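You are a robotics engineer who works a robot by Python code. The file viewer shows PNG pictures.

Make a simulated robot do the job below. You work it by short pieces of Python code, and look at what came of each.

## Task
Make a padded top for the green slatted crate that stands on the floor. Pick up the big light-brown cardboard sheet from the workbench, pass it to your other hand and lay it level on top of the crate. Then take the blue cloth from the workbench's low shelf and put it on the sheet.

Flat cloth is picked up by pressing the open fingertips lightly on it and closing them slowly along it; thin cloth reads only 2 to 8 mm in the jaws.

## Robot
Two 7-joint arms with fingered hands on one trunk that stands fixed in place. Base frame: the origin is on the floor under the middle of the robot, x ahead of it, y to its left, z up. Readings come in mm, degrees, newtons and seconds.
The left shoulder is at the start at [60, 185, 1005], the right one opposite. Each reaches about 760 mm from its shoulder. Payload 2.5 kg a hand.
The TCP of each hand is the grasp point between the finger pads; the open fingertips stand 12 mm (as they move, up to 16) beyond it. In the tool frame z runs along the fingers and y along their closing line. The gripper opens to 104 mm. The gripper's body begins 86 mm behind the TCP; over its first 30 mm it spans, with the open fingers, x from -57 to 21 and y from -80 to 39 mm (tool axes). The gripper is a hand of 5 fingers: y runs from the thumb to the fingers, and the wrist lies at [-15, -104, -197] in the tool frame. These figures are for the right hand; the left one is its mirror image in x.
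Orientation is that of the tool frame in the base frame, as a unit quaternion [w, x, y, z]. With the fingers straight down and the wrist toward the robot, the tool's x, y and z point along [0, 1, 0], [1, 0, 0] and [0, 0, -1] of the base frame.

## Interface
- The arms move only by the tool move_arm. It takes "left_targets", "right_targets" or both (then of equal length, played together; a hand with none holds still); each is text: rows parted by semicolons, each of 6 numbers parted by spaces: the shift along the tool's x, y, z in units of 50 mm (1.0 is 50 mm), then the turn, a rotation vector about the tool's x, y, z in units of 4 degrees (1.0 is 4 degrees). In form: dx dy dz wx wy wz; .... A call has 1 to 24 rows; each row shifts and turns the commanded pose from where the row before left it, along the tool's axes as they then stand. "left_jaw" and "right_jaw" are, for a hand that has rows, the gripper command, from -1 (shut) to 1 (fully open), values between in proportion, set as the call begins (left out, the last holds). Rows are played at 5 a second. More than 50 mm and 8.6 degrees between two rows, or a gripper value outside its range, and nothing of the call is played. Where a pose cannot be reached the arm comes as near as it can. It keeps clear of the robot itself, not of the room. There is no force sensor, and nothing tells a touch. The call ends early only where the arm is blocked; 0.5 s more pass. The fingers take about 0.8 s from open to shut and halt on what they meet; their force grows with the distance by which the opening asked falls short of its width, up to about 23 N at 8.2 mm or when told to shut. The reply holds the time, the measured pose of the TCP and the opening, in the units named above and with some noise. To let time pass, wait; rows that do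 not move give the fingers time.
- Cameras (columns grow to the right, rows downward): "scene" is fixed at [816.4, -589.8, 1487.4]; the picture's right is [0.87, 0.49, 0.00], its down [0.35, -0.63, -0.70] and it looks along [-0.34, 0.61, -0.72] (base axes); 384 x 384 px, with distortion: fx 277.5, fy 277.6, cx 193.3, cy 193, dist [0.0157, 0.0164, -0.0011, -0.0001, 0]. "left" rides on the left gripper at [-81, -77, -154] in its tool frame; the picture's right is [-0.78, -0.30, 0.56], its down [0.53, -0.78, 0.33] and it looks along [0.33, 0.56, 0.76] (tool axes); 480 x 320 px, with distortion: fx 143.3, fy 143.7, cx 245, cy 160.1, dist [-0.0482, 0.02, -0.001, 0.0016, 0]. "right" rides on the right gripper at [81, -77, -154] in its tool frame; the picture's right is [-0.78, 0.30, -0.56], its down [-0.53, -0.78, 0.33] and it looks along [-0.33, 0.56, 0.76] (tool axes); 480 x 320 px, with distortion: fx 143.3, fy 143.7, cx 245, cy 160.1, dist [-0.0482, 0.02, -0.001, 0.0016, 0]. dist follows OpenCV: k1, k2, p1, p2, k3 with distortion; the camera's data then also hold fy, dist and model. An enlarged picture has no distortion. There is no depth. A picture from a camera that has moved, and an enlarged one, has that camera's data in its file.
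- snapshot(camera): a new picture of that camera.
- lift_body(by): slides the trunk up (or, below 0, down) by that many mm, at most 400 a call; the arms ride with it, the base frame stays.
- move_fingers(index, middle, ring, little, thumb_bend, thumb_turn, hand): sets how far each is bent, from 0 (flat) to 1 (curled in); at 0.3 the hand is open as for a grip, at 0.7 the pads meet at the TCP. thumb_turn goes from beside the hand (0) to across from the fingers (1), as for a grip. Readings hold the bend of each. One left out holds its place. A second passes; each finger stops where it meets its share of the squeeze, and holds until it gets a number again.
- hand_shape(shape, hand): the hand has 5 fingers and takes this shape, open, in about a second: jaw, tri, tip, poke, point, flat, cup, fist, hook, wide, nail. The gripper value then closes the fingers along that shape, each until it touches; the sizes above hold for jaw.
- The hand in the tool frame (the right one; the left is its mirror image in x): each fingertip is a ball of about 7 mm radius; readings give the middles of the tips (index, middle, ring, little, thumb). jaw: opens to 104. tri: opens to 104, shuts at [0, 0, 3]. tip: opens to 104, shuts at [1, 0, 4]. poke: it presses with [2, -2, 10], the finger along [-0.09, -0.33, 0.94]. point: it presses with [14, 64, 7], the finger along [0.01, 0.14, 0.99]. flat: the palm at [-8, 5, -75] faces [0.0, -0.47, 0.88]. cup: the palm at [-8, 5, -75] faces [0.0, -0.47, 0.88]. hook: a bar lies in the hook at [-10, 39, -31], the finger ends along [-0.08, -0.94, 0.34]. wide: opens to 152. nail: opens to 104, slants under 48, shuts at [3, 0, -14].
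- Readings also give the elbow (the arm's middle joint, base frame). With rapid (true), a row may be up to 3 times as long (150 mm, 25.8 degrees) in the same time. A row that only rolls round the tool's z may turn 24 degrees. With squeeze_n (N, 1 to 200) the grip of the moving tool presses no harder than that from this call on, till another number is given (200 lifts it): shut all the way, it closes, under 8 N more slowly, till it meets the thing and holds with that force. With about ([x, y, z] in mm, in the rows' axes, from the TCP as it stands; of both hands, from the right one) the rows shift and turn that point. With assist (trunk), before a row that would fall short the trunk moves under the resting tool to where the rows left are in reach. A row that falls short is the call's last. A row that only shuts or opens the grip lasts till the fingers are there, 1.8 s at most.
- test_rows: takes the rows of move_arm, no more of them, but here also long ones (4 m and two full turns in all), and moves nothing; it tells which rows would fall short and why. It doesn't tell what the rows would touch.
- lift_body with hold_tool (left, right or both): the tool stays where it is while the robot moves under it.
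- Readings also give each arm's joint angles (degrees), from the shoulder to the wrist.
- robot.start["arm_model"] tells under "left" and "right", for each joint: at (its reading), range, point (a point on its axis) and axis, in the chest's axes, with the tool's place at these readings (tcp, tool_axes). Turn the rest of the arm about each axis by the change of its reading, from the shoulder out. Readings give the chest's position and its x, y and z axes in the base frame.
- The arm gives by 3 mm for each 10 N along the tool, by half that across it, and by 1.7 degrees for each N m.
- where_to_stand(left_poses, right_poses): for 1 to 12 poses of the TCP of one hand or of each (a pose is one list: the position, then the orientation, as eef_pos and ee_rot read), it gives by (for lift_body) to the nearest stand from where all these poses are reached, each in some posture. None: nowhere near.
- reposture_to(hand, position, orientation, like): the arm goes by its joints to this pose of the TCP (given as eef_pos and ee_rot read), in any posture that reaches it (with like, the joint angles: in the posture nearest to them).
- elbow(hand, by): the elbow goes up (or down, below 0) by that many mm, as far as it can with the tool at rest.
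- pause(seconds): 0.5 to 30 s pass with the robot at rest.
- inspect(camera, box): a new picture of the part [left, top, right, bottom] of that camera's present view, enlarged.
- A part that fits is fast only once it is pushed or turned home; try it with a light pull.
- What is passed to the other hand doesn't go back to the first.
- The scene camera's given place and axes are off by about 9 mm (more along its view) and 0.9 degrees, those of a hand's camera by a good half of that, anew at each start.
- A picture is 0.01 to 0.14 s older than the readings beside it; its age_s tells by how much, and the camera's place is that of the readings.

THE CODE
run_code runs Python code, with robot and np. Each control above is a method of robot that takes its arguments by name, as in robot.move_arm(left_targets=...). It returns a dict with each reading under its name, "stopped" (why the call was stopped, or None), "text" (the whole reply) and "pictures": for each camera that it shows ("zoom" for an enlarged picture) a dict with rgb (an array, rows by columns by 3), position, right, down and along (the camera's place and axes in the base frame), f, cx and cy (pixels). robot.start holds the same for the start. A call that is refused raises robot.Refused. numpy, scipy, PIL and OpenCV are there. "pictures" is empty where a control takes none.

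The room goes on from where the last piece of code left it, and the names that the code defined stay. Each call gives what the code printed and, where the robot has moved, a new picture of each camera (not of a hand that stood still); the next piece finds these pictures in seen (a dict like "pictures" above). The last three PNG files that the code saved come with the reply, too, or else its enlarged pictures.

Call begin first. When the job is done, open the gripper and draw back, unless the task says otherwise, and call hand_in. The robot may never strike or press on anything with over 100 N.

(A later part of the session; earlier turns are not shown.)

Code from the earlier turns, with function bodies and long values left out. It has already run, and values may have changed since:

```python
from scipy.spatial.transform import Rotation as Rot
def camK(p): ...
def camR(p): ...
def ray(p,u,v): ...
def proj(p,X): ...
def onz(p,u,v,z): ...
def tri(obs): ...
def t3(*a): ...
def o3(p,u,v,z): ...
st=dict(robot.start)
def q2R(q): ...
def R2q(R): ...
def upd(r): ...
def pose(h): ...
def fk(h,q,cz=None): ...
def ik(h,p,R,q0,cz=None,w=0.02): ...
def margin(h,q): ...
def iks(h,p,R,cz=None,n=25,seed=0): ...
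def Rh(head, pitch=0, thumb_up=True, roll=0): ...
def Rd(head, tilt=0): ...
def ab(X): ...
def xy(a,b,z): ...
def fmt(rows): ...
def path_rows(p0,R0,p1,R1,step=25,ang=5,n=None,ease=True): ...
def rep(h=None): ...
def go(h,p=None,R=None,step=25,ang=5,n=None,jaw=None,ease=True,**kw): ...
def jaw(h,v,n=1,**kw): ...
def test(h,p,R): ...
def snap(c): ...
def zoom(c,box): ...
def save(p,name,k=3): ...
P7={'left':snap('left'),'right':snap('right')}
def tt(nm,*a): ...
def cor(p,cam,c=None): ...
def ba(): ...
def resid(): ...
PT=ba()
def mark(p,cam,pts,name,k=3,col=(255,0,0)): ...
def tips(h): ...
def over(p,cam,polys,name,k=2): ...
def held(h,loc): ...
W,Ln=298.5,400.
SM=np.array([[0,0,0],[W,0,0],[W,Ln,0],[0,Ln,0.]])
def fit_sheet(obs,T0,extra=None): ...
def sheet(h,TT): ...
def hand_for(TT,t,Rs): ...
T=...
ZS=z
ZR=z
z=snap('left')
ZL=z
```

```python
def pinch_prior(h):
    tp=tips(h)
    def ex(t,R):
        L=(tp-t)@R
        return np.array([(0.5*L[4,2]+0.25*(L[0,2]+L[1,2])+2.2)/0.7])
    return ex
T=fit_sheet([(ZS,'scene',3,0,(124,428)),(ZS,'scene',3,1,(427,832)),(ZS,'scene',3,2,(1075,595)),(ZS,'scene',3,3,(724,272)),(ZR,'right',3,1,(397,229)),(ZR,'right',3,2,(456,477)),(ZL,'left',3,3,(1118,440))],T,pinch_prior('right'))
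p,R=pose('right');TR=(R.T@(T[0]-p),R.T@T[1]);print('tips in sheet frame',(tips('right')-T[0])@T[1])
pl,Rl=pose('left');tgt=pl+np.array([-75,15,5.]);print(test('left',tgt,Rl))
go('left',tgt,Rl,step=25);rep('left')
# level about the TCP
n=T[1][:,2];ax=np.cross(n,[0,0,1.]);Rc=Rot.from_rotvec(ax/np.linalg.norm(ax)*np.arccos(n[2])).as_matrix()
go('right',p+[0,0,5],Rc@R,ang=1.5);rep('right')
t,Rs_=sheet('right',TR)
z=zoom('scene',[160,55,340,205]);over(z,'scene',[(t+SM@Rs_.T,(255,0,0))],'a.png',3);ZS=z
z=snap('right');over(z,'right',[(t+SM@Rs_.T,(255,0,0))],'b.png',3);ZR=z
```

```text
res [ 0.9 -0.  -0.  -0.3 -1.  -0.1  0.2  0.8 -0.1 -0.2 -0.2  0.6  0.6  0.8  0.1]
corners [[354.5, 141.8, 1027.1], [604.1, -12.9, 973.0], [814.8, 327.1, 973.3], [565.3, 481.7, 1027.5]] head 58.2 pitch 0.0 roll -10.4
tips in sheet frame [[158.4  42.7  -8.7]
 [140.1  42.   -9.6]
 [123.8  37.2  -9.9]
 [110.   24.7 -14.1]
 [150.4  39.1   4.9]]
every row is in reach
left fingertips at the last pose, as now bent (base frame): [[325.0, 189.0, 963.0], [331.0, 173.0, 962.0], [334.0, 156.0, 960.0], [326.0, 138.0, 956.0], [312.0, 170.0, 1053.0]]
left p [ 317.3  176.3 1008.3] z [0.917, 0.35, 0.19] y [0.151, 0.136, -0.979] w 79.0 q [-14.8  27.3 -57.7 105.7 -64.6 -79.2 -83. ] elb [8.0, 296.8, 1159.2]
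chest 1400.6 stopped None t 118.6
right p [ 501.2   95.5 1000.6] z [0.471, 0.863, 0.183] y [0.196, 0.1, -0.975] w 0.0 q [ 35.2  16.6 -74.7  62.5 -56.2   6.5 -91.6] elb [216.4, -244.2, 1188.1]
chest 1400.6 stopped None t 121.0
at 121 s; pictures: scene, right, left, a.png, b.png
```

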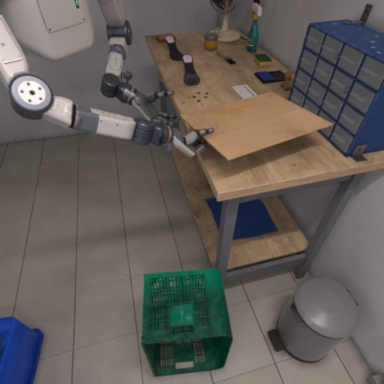

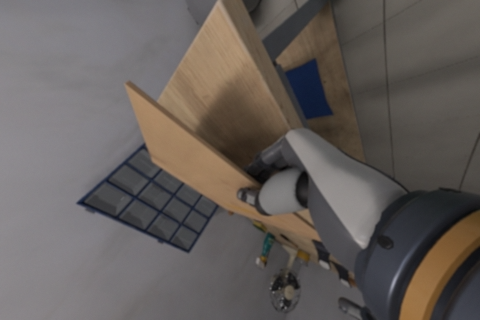

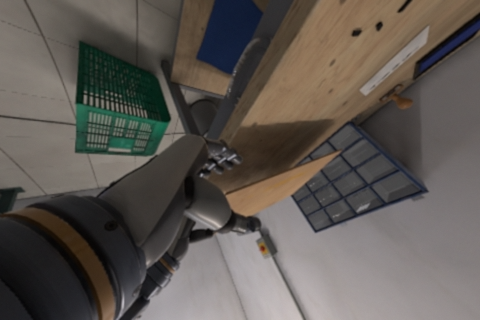

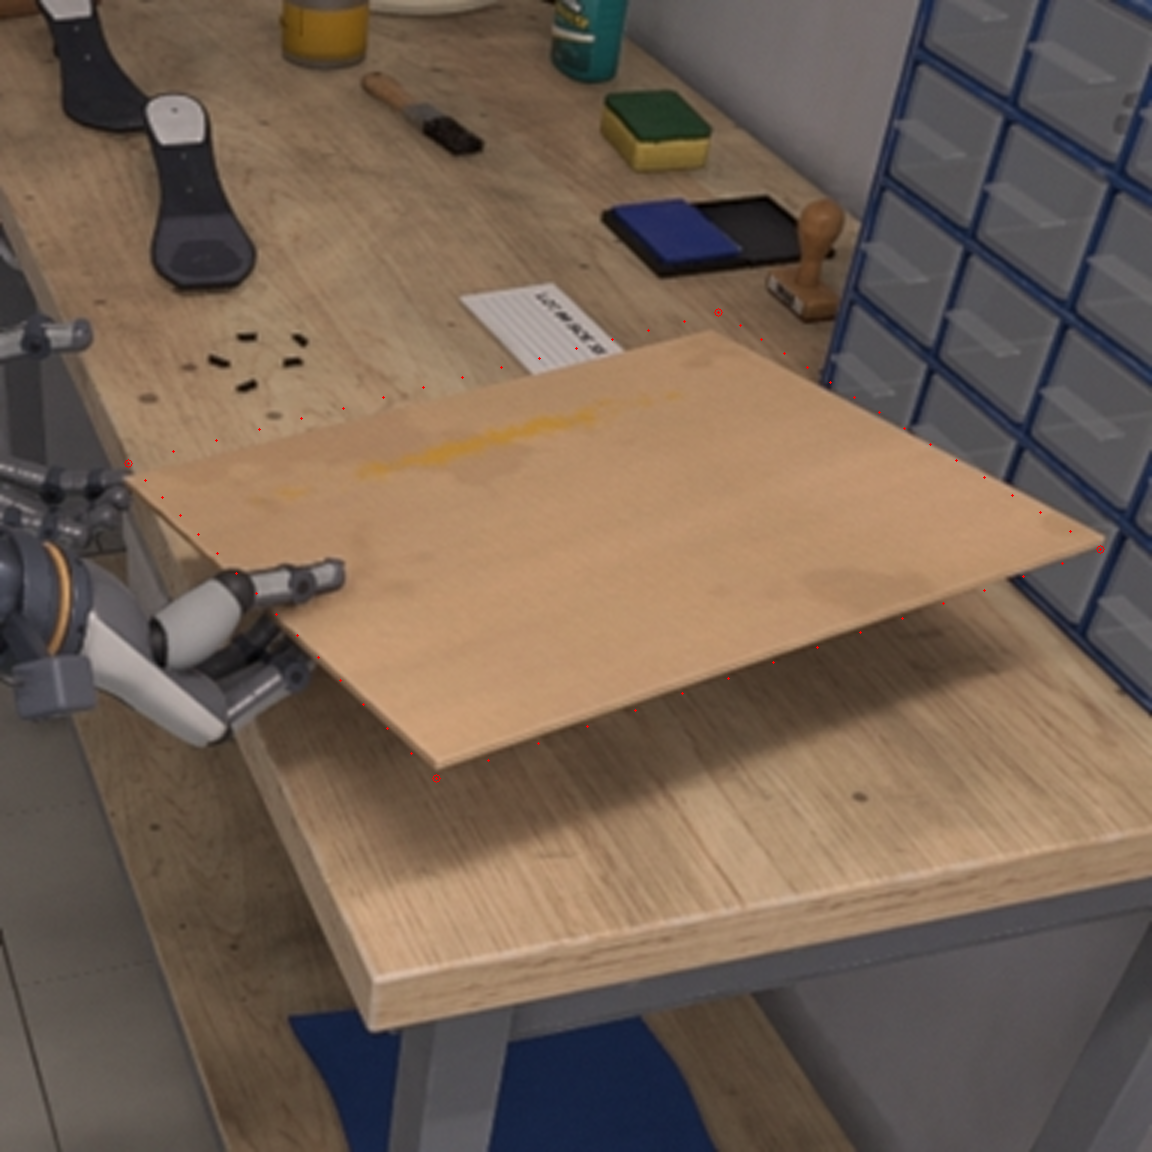

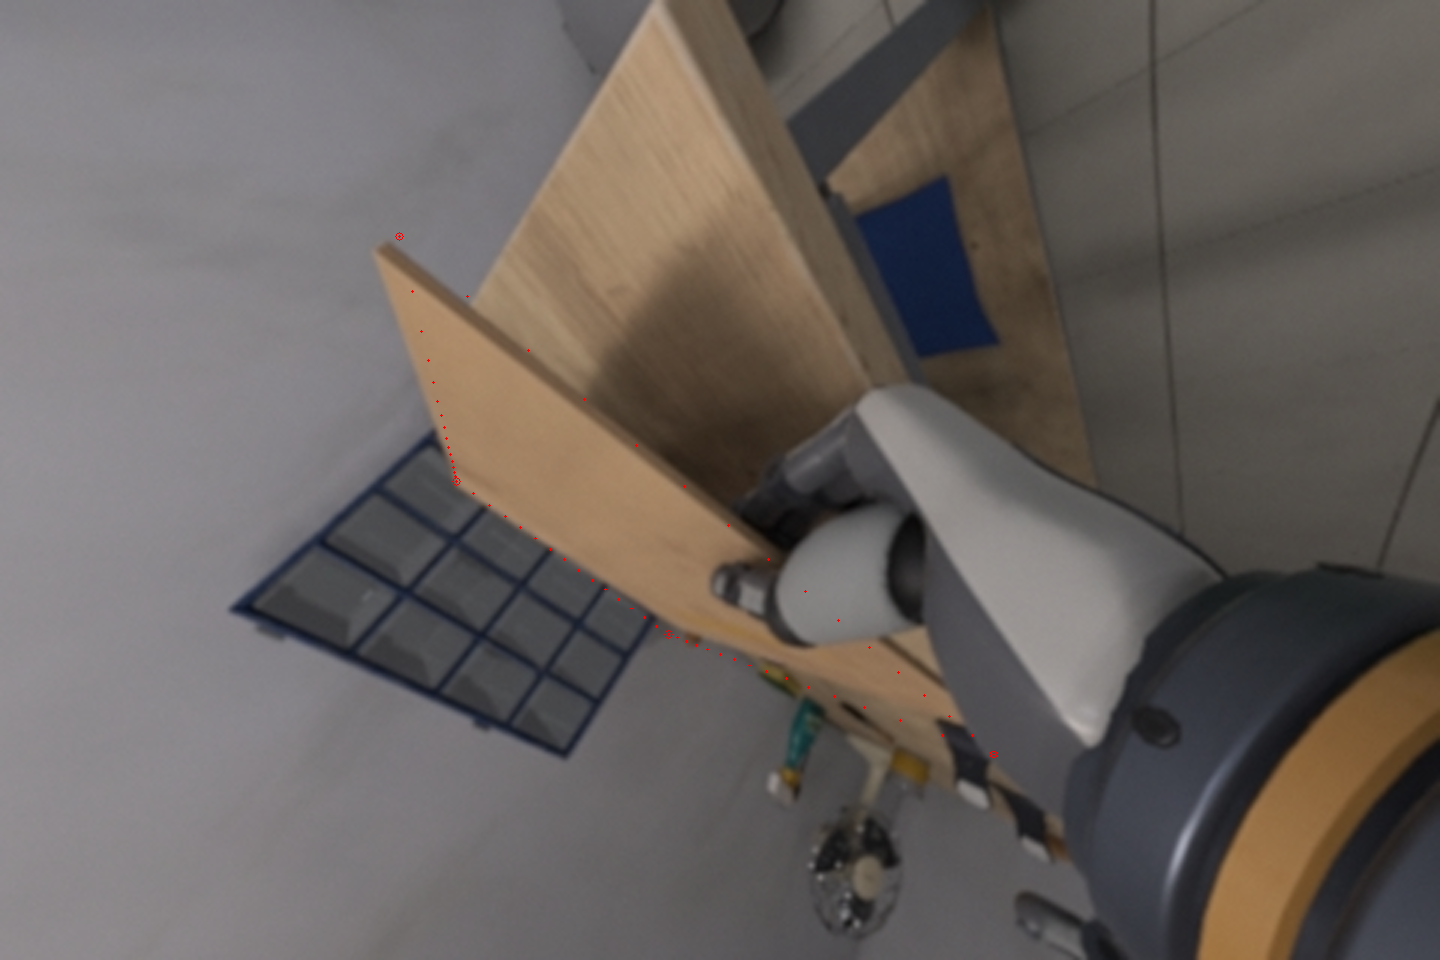

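```python
T=fit_sheet([(ZS,'scene',3,0,(124,477)),(ZS,'scene',3,1,(438,763)),(ZS,'scene',3,2,(1105,538)),(ZS,'scene',3,3,(713,331)),(ZR,'right',3,1,(372,252)),(ZR,'right',3,2,(455,484))],(t,Rs_),pinch_prior('right'))
p,R=pose('right');TR=(R.T@(T[0]-p),R.T@T[1]);print('tips in sheet frame',(tips('right')-T[0])@T[1])
e2=(PT['crNR']-PT['crNL'])*[1,1,0];cw=np.linalg.norm(e2);e2/=cw;e1=np.array([-e2[1],e2[0],0]);c0=(PT['crNR']+PT['crNL'])/2;c0[2]=468
def crate(Lc,z=468): 
    b=c0*[1,1,0]+[0,0,z];return np.array([b-e2*cw/2,b+e2*cw/2,b+e2*cw/2+e1*Lc,b-e2*cw/2+e1*Lc])
z=zoom('scene',[128,250,256,378]);over(z,'scene',[(crate(300),(255,0,0)),(crate(300,0),(255,255,0))],'a.png',3)
over(seen['left'],'left',[(crate(300),(255,0,0)),(crate(300,0),(255,255,0))],'b.png',3)
over(P7['right'],'right',[(crate(300),(255,0,0)),(crate(300,0),(255,255,0))],'c.png',3)
```

```text
res [ 1.1  0.3 -0.1  0.  -1.   0.4 -0.1 -0.4 -0.1  0.1 -0.6  0.4  0. ]
corners [[353.0, 143.3, 997.1], [605.8, -14.7, 1013.0], [818.0, 324.4, 1008.6], [565.2, 482.4, 992.7]] head 58.0 pitch -0.6 roll 3.1
tips in sheet frame [[157.6  43.5  -9.1]
 [139.6  42.5  -8.5]
 [123.8  37.8  -9.5]
 [109.3  25.3 -11.5]
 [149.   39.4   4.4]]
at 121 s; pictures: a.png, b.png, c.png
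```

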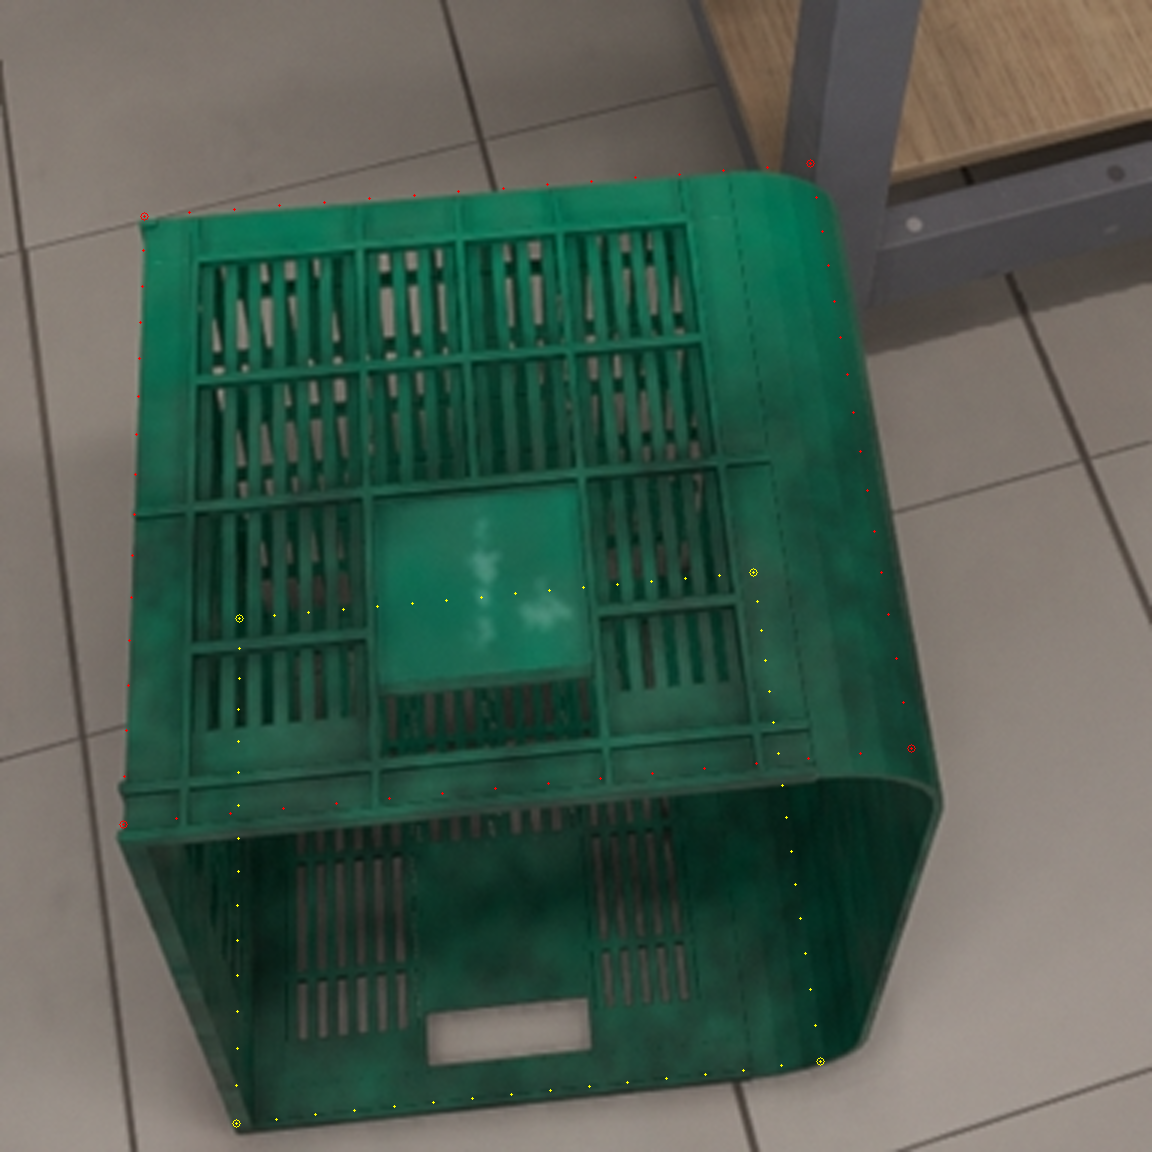

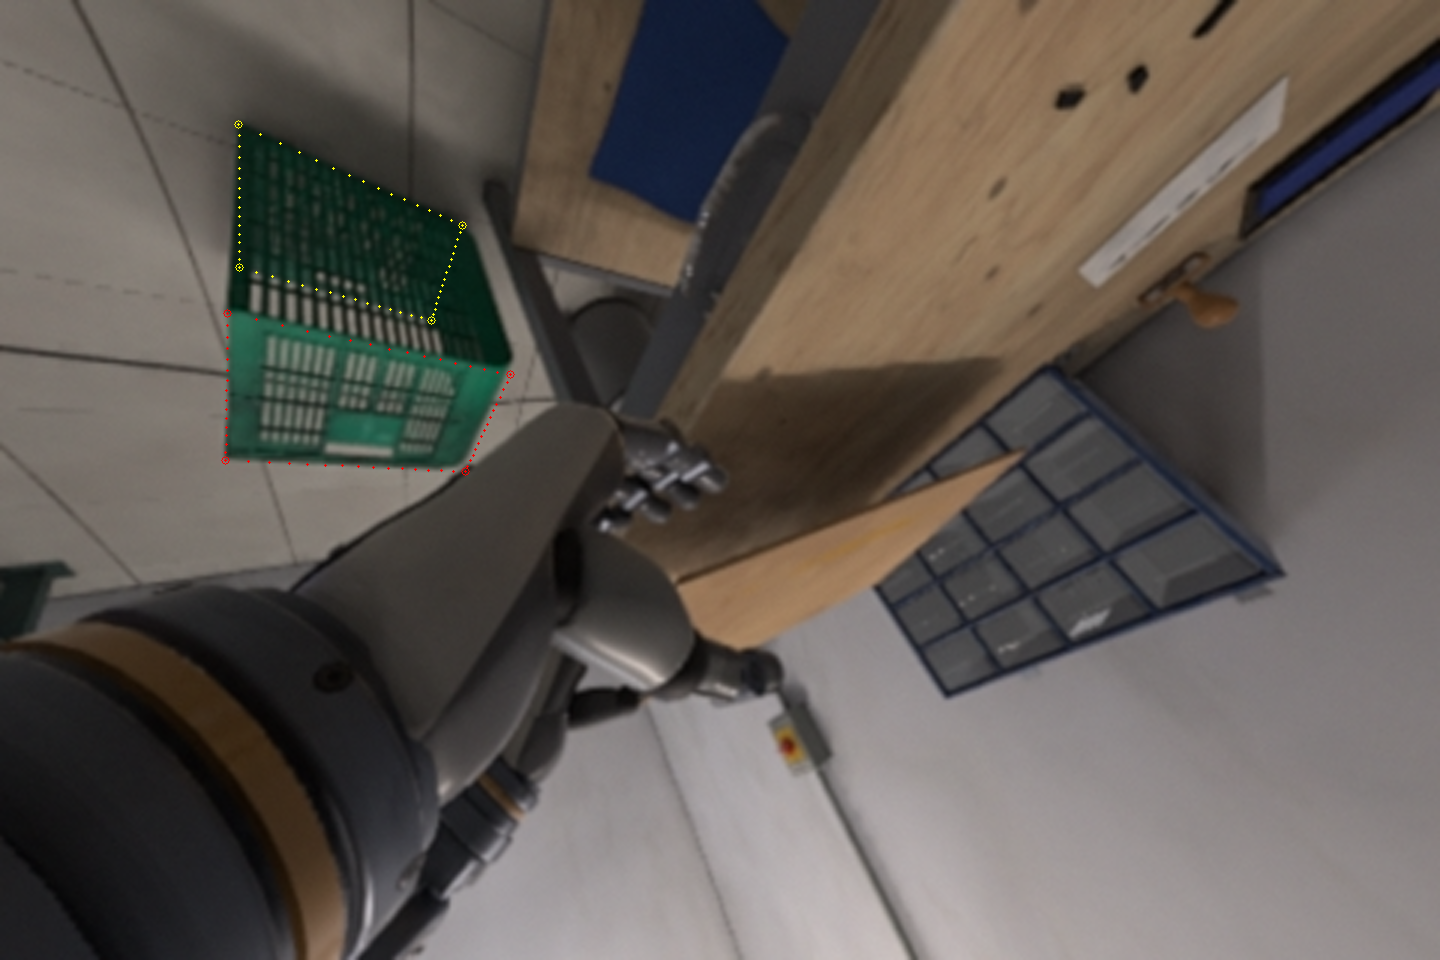

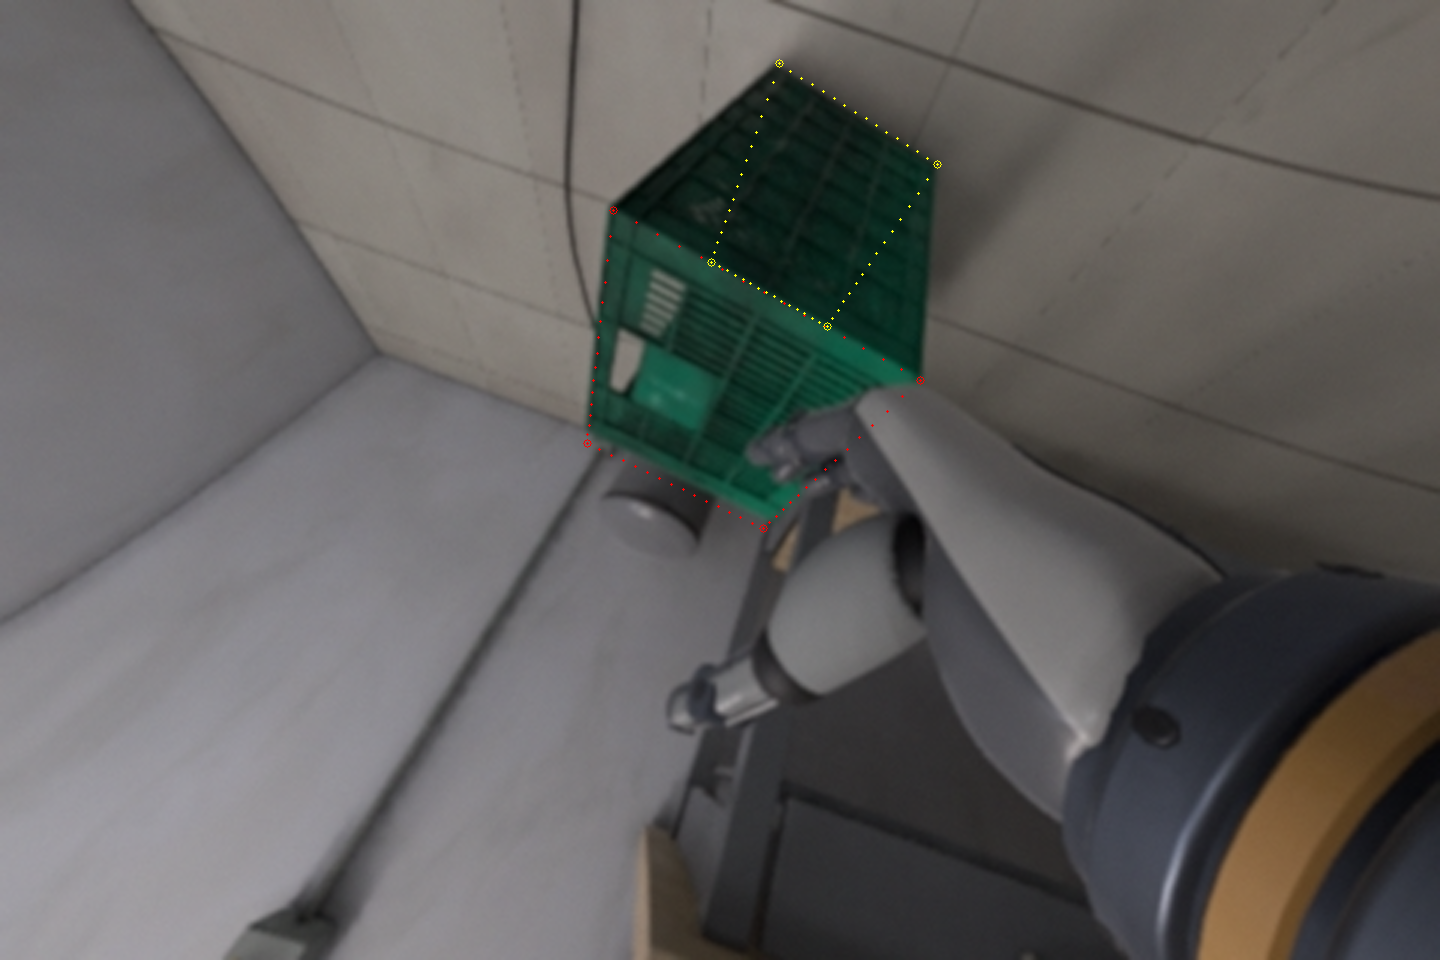

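```python
Rs_t=np.array([e2,e1,[0,0,1.]]).T
t_t=c0+e2*(2-W/2)+e1*(-63);t_t[2]=472
print('target corners',t_t+SM@Rs_t.T,[ab(c) for c in t_t+SM@Rs_t.T])
ph,Rhh=hand_for(TR,t_t+70*e2+[0,0,1005-472],Rs_t);print(ph,test('right',ph,Rhh))
p,R=pose('right')
Rm=R@Rot.from_rotvec(0.5*Rot.from_matrix(R.T@Rhh).as_rotvec()).as_matrix()
go('right',(p+ph)/2,Rm,n=22);rep('right')
t,Rs_=sheet('right',TR)
z=snap('right');over(z,'right',[(t+SM@Rs_.T,(255,0,0))],'b.png',2);ZR=z
```

```text
target corners [[ 313.6 -214.2  472. ]
 [ 484.4 -459.   472. ]
 [ 812.4 -230.   472. ]
 [ 641.6   14.7  472. ]] [array([  70.3, -373.2,  472. ]), array([  18. , -667.1,  472. ]), array([ 411.8, -737.1,  472. ]), array([ 464.1, -443.3,  472. ])]
[ 471.3 -373.6 1000.9] every row is in reach
right fingertips at the last pose, as now bent (base frame): [[481.0, -376.0, 993.0], [470.0, -363.0, 993.0], [457.0, -352.0, 993.0], [438.0, -348.0, 991.0], [473.0, -372.0, 1007.0]]
right p [ 485.3 -138.7  998.8] z [0.632, 0.749, 0.198] y [0.197, 0.092, -0.976] w 0.0 q [  12.3   41.8  -44.2   74.4  -41.5   22.2 -110.9] elb [120.8, -353.6, 1197.6]
chest 1402.6 stopped None t 125.7
at 126 s; pictures: scene, right, b.png
```

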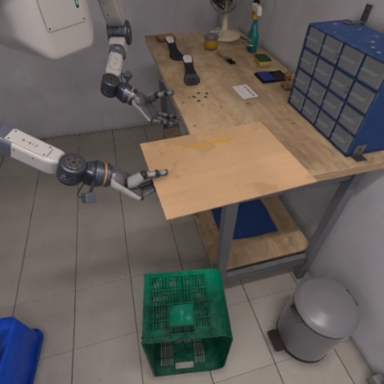

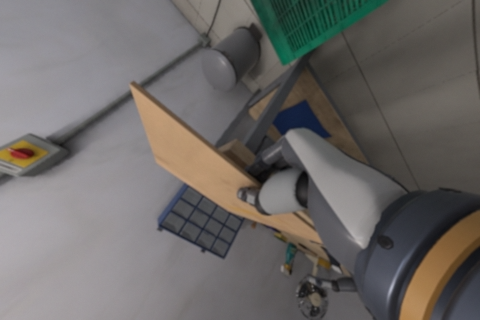

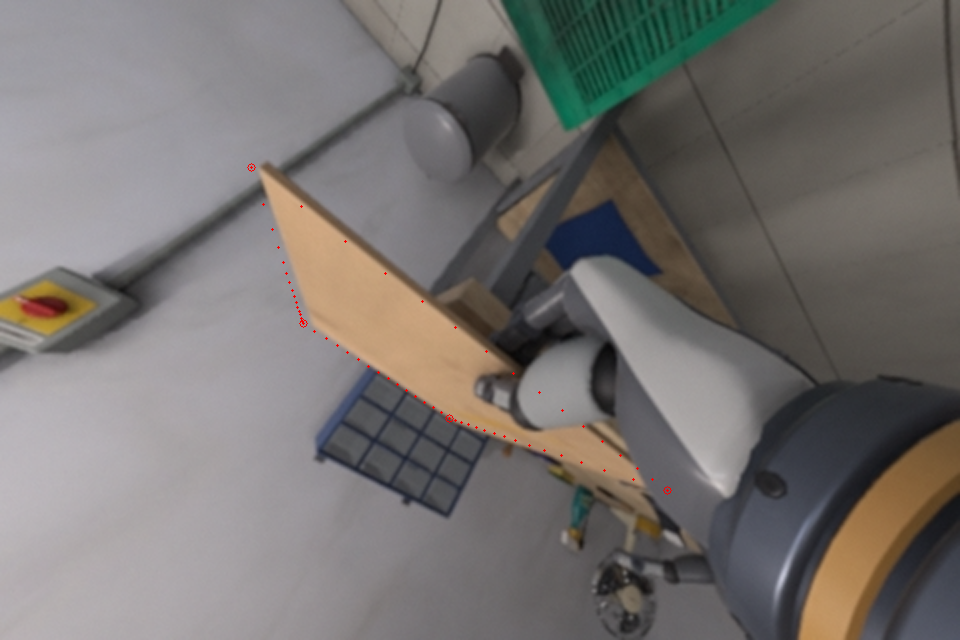

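```python
go('right',ph,Rhh,n=22);rep('right')
print(test('left',[290,150,990],Rh(5,0)))
go('left',[290,150,990],Rh(5,0));rep('left')
t,Rs_=sheet('right',TR)
z=snap('scene');over(z,'scene',[(t+SM@Rs_.T,(255,0,0))],'a.png',3);ZS=z
z=snap('right');over(z,'right',[(t+SM@Rs_.T,(255,0,0))],'b.png',3);ZR=z
```

```text
right p [ 473.7 -373.9 1001.8] z [0.778, 0.596, 0.198] y [0.202, 0.061, -0.978] w 0.0 q [  10.7   47.8  -25.    42.3  -31.4   52.5 -121.2] elb [112.1, -376.4, 1219.9]
chest 1402.6 stopped None t 130.4
every row is in reach
left fingertips at the last pose, as now bent (base frame): [[292.0, 156.0, 942.0], [294.0, 139.0, 942.0], [291.0, 122.0, 942.0], [278.0, 107.0, 942.0], [292.0, 150.0, 1035.0]]
left p [288.5 149.9 988.1] z [0.997, 0.078, 0.0] y [0.0, 0.0, -1.0] w 79.0 q [-17.8  39.6 -61.5 115.2 -55.3 -65.8 -85.6] elb [1.6, 344.1, 1190.4]
chest 1402.6 stopped None t 132.1
at 132 s; pictures: scene, right, left, a.png, b.png
```

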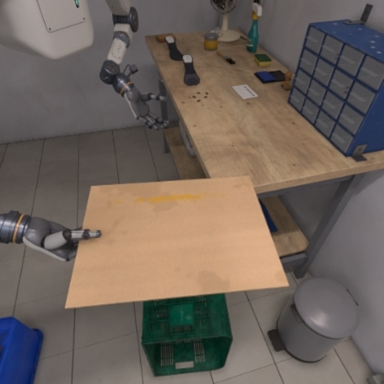

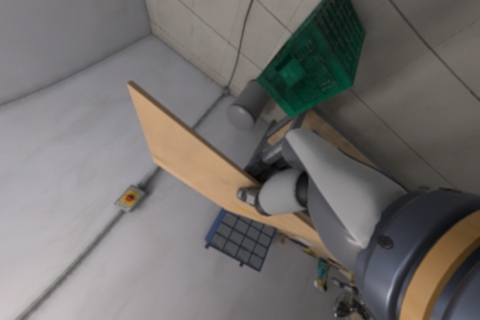

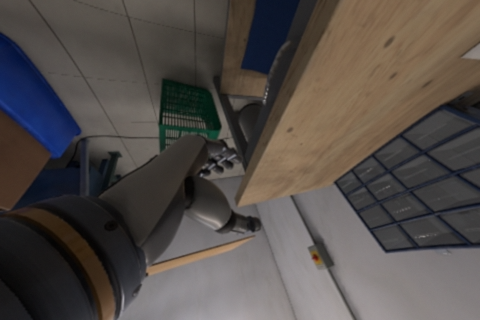

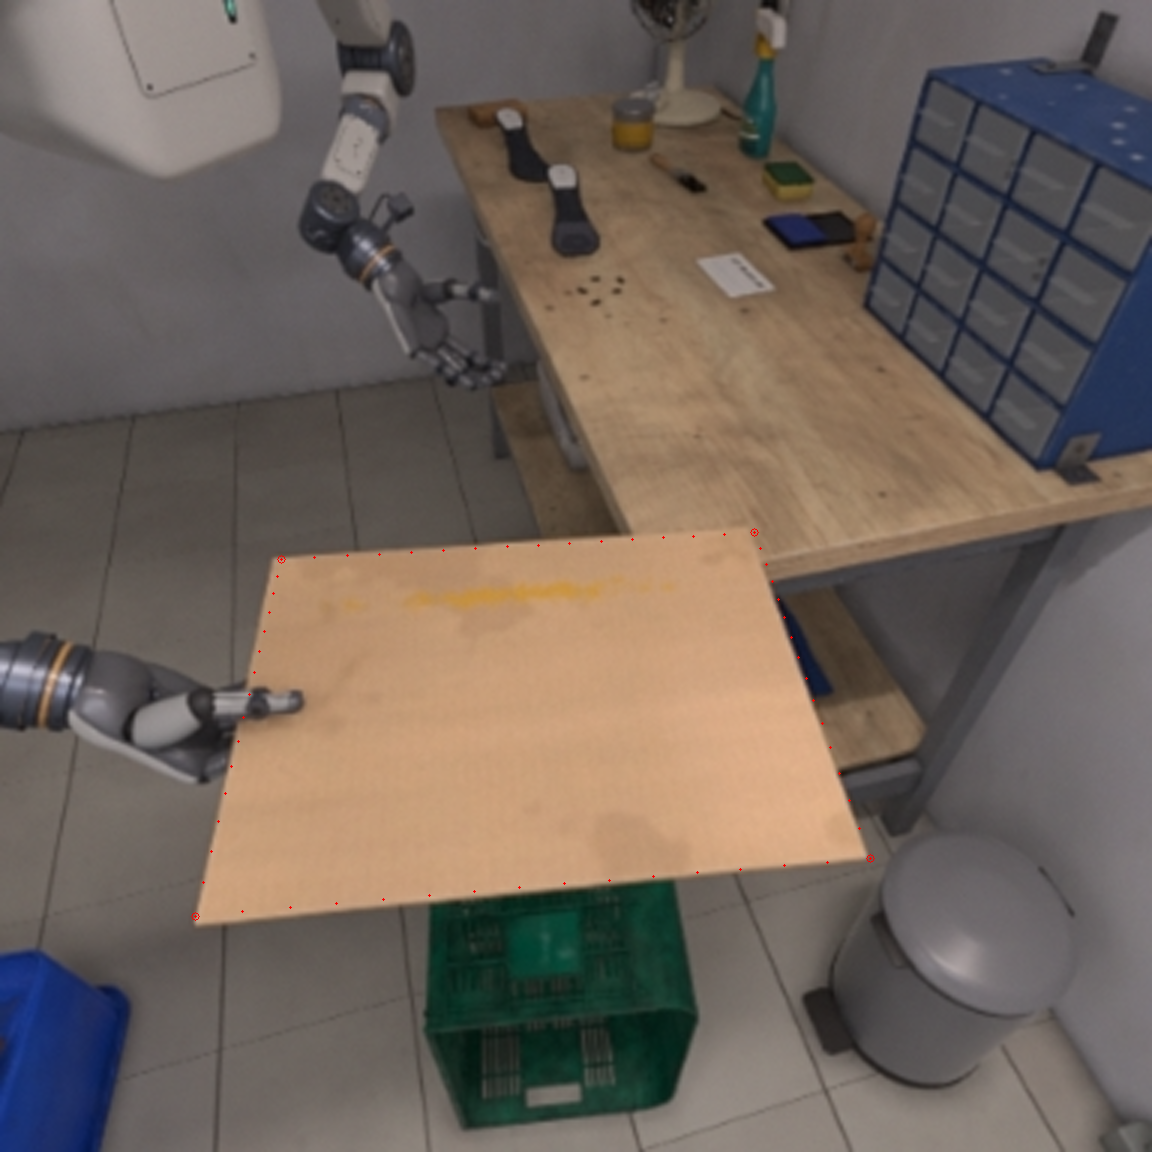

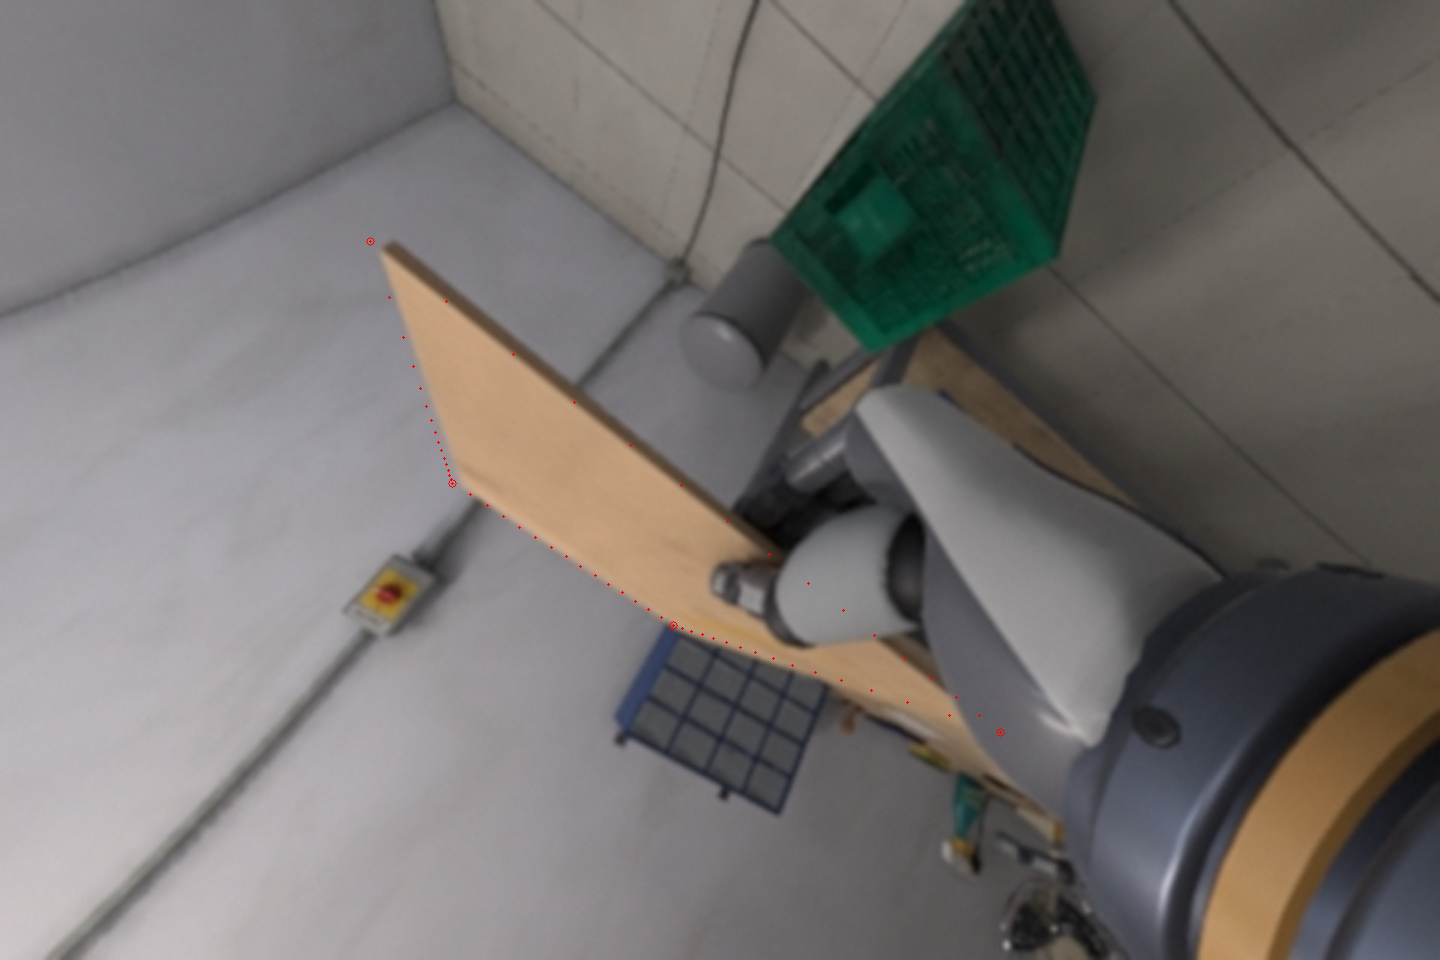

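```python
print([ab(c) for c in t+SM@Rs_.T])
r=upd(robot.lift_body(by=-200));rep('right')
save(snap('right'),'c.png',1)
r=upd(robot.lift_body(by=-230));rep()
t,Rs_=sheet('right',TR)
z=zoom('scene',[100,215,270,385-1]);over(z,'scene',[(t+SM@Rs_.T,(255,0,0))],'a.png',3);ZS=z
z=snap('right');over(z,'right',[(t+SM@Rs_.T,(255,0,0))],'b.png',3);ZR=z
```

```text
[array([  60.1, -444. , 1005.2]), array([   6.5, -737.6, 1006.2]), array([ 400.1, -809.3, 1008.1]), array([ 453.6, -515.7, 1007.1])]
right p [ 473.1 -374.1  802. ] z [0.777, 0.597, 0.201] y [0.204, 0.063, -0.977] w 0.0 q [  11.1   47.4  -25.    41.3  -31.6   53.  -121.6] elb [114.7, -378.4, 1025.2]
chest 1204.6 stopped None t 135.0
left p [289.  150.2 559.2] z [0.997, 0.081, -0.001] y [-0.001, 0.001, -1.0] w 79.1 q [-17.4  39.8 -61.9 115.4 -55.1 -66.2 -85.6] elb [0.7, 342.0, 760.6]
right p [ 473.6 -374.1  571.5] z [0.778, 0.596, 0.198] y [0.202, 0.061, -0.978] w 0.0 q [  10.5   48.2  -25.1   42.8  -31.2   52.2 -121. ] elb [108.4, -383.0, 789.4]
chest 970.9 stopped None t 138.4
at 138 s; pictures: scene, right, left, c.png, a.png, b.png
```

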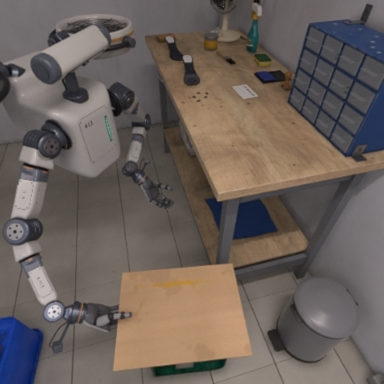

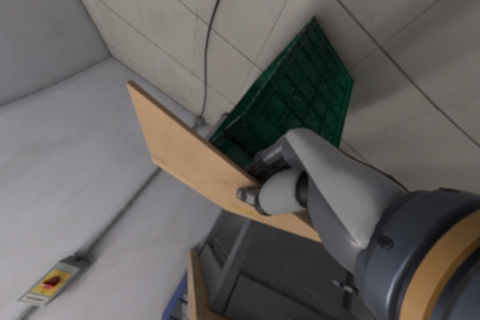

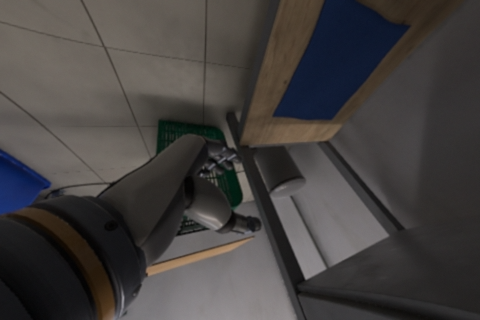

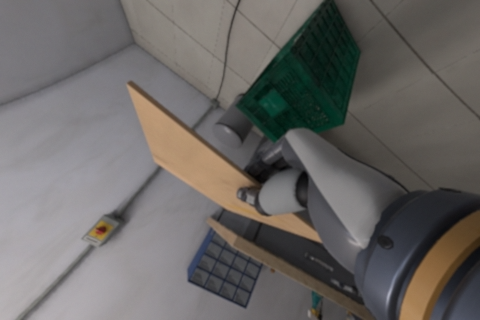

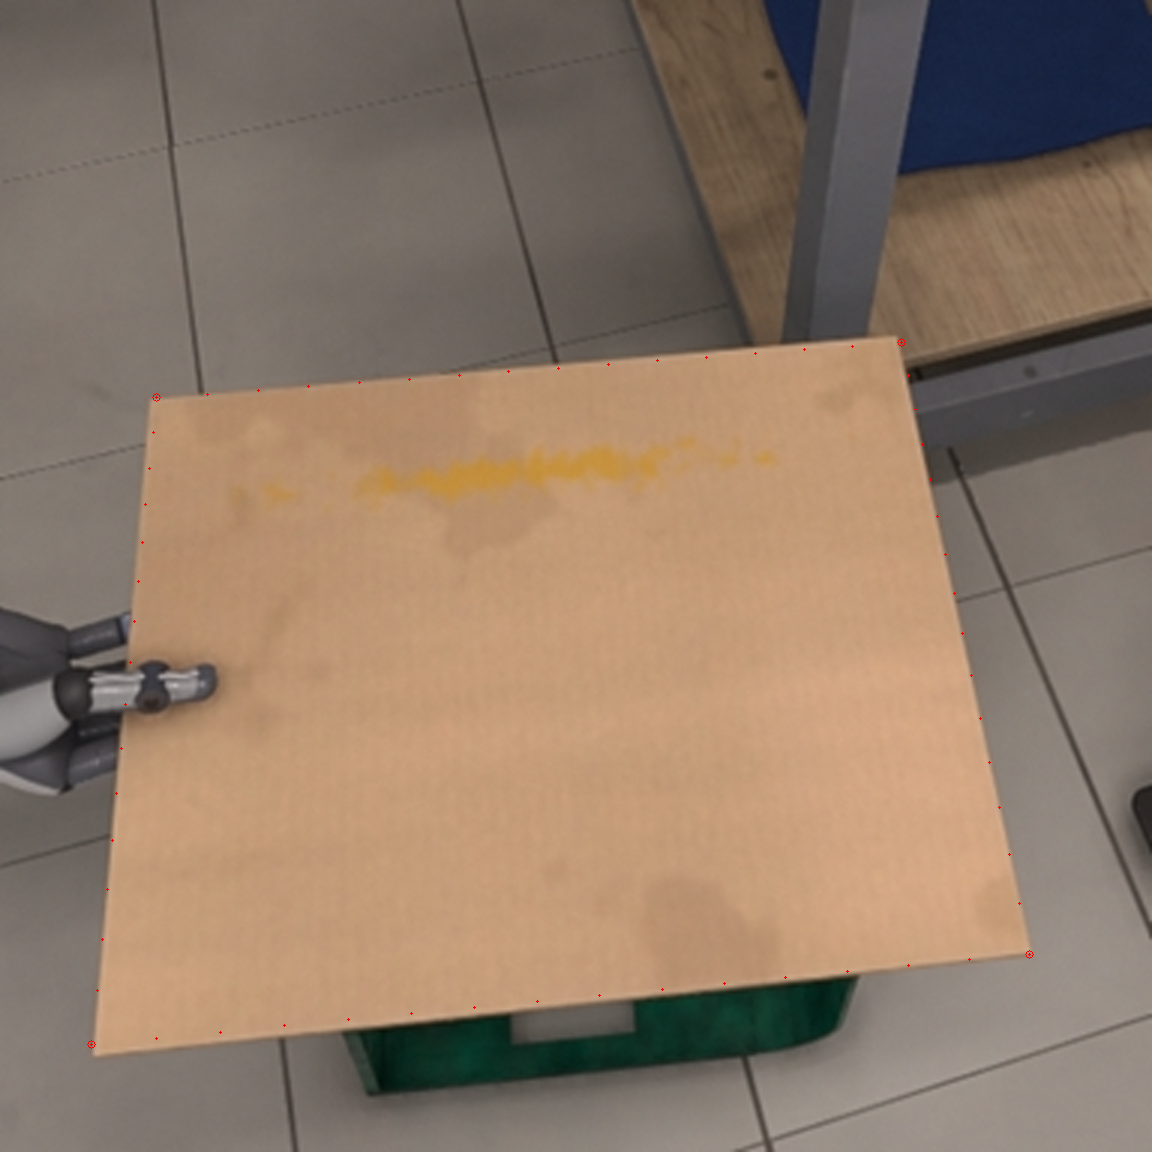

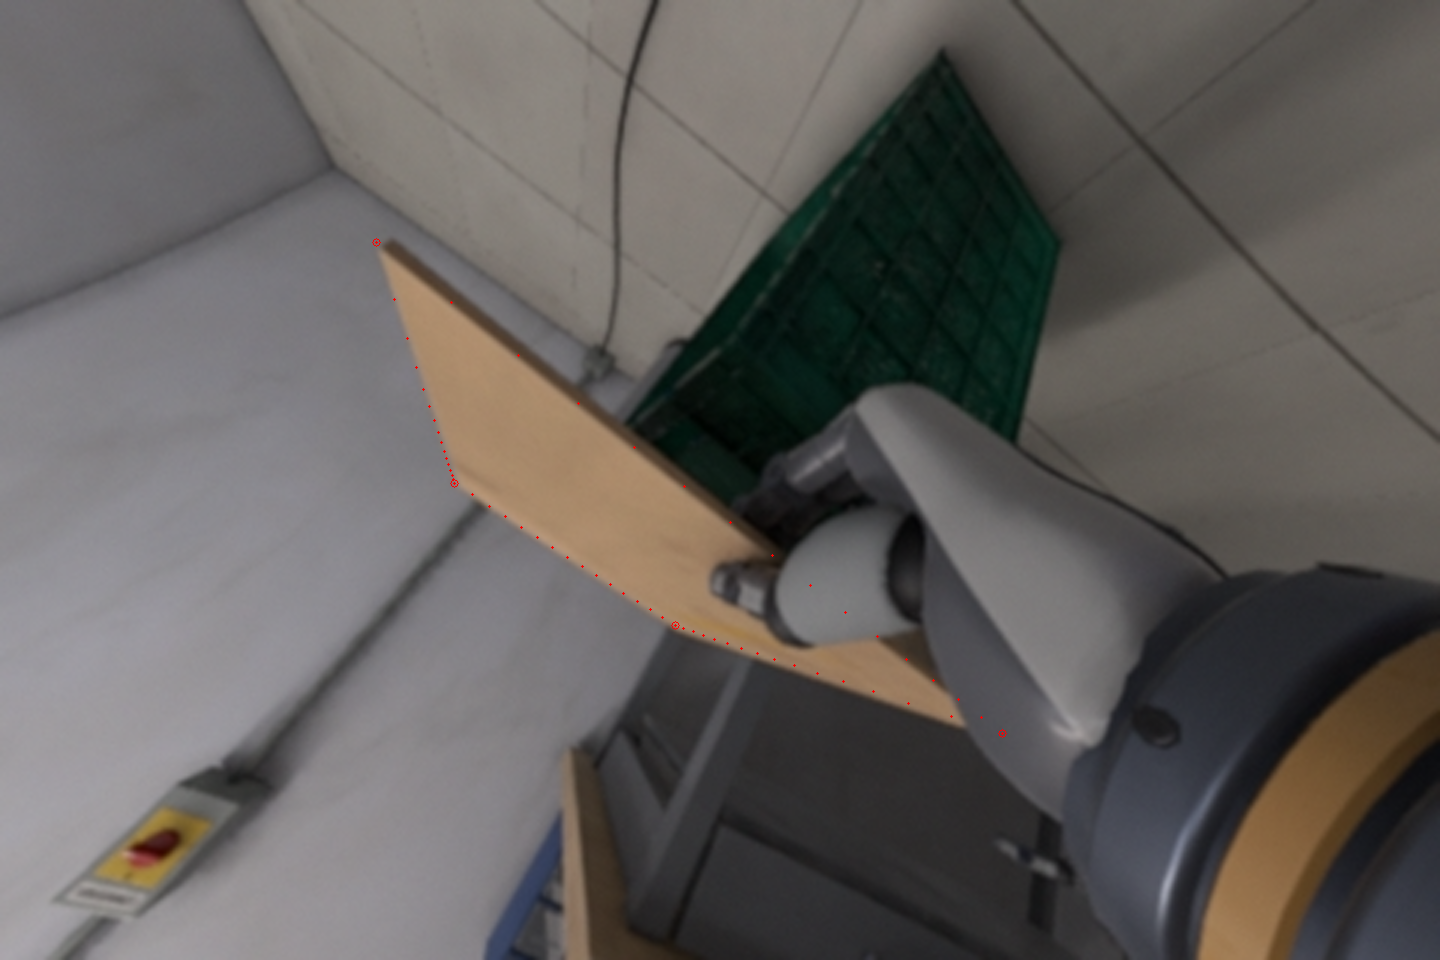

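```python
def on_a(p,cam,u,v,a,k=3):
    o,r=ray(cor(p,cam),(u+.5)/k-.5,(v+.5)/k-.5);n=np.array([1,1,0])/2**.5
    return ab(o+r*(a-o@n)/(r@n))
print('leg corner',on_a(ZS,'scene',845,60,454),on_a(ZS,'scene',815,338,454),'left edge',on_a(ZS,'scene',786,338,454))
print('leg in right cam',on_a(ZR,'right',722,660,454),on_a(ZR,'right',753,668,454))
T=fit_sheet([(ZS,'scene',3,0,(152,398)),(ZS,'scene',3,1,(94,1054)),(ZS,'scene',3,2,(1029,953)),(ZS,'scene',3,3,(899,336)),(ZR,'right',3,1,(381,252)),(ZR,'right',3,2,(457,485))],(t,Rs_),pinch_prior('right'))
p,R=pose('right');TR=(R.T@(T[0]-p),R.T@T[1]);print('tips in sheet frame',(tips('right')-T[0])@T[1])
ph,Rhh=hand_for(TR,t_t+[0,0,100],Rs_t);print(ph,test('right',ph,Rhh))
```

```text
leg corner [ 454.  -399.3  678.9] [ 454.  -413.   410.2] left edge [ 454.  -369.6  338.9]
leg in right cam [ 454.  -438.7  581.9] [ 454.  -394.8  570.5]
res [ 1.1 -0.6  0.7 -3.   0.8 -1.4  0.3  0.7 -1.  -2.5  0.3 -0.7 -0.2]
corners [[356.7, -271.8, 577.1], [527.8, -516.3, 575.3], [855.5, -287.0, 574.3], [684.4, -42.5, 576.1]] head 35.0 pitch -0.1 roll -0.3
tips in sheet frame [[157.   42.   -8.7]
 [139.6  41.8  -9.1]
 [123.6  36.1  -9.6]
 [109.2  24.7 -12.4]
 [151.1  36.9   4.3]]
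[ 430.4 -316.7  567.4] every row is in reach
right fingertips at the last pose, as now bent (base frame): [[438.0, -319.0, 563.0], [427.0, -306.0, 562.0], [414.0, -295.0, 562.0], [396.0, -291.0, 560.0], [430.0, -316.0, 577.0]]
at 138 s; pictures: scene
```

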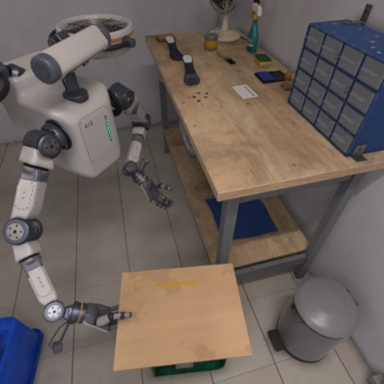

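```python
def leg(a0,a1,b0,b1):
    return [(np.array([xy(a,b,0),xy(a,b,860)]),c) for a,b,c in [(a0,b0,(255,0,0)),(a0,b1,(0,255,0)),(a1,b0,(255,255,0)),(a1,b1,(0,255,255))]]
LG=leg(454,504,-410,-360)
z=zoom('right',[180,190,300,320]);over(z,'right',LG,'a.png',3)
z=zoom('left',[190,100,340,320]);over(z,'left',LG,'b.png',3)
z=zoom('scene',[185,180,275,270]);over(z,'scene',LG,'c.png',2)
```

```text
at 138 s; pictures: a.png, b.png, c.png
```

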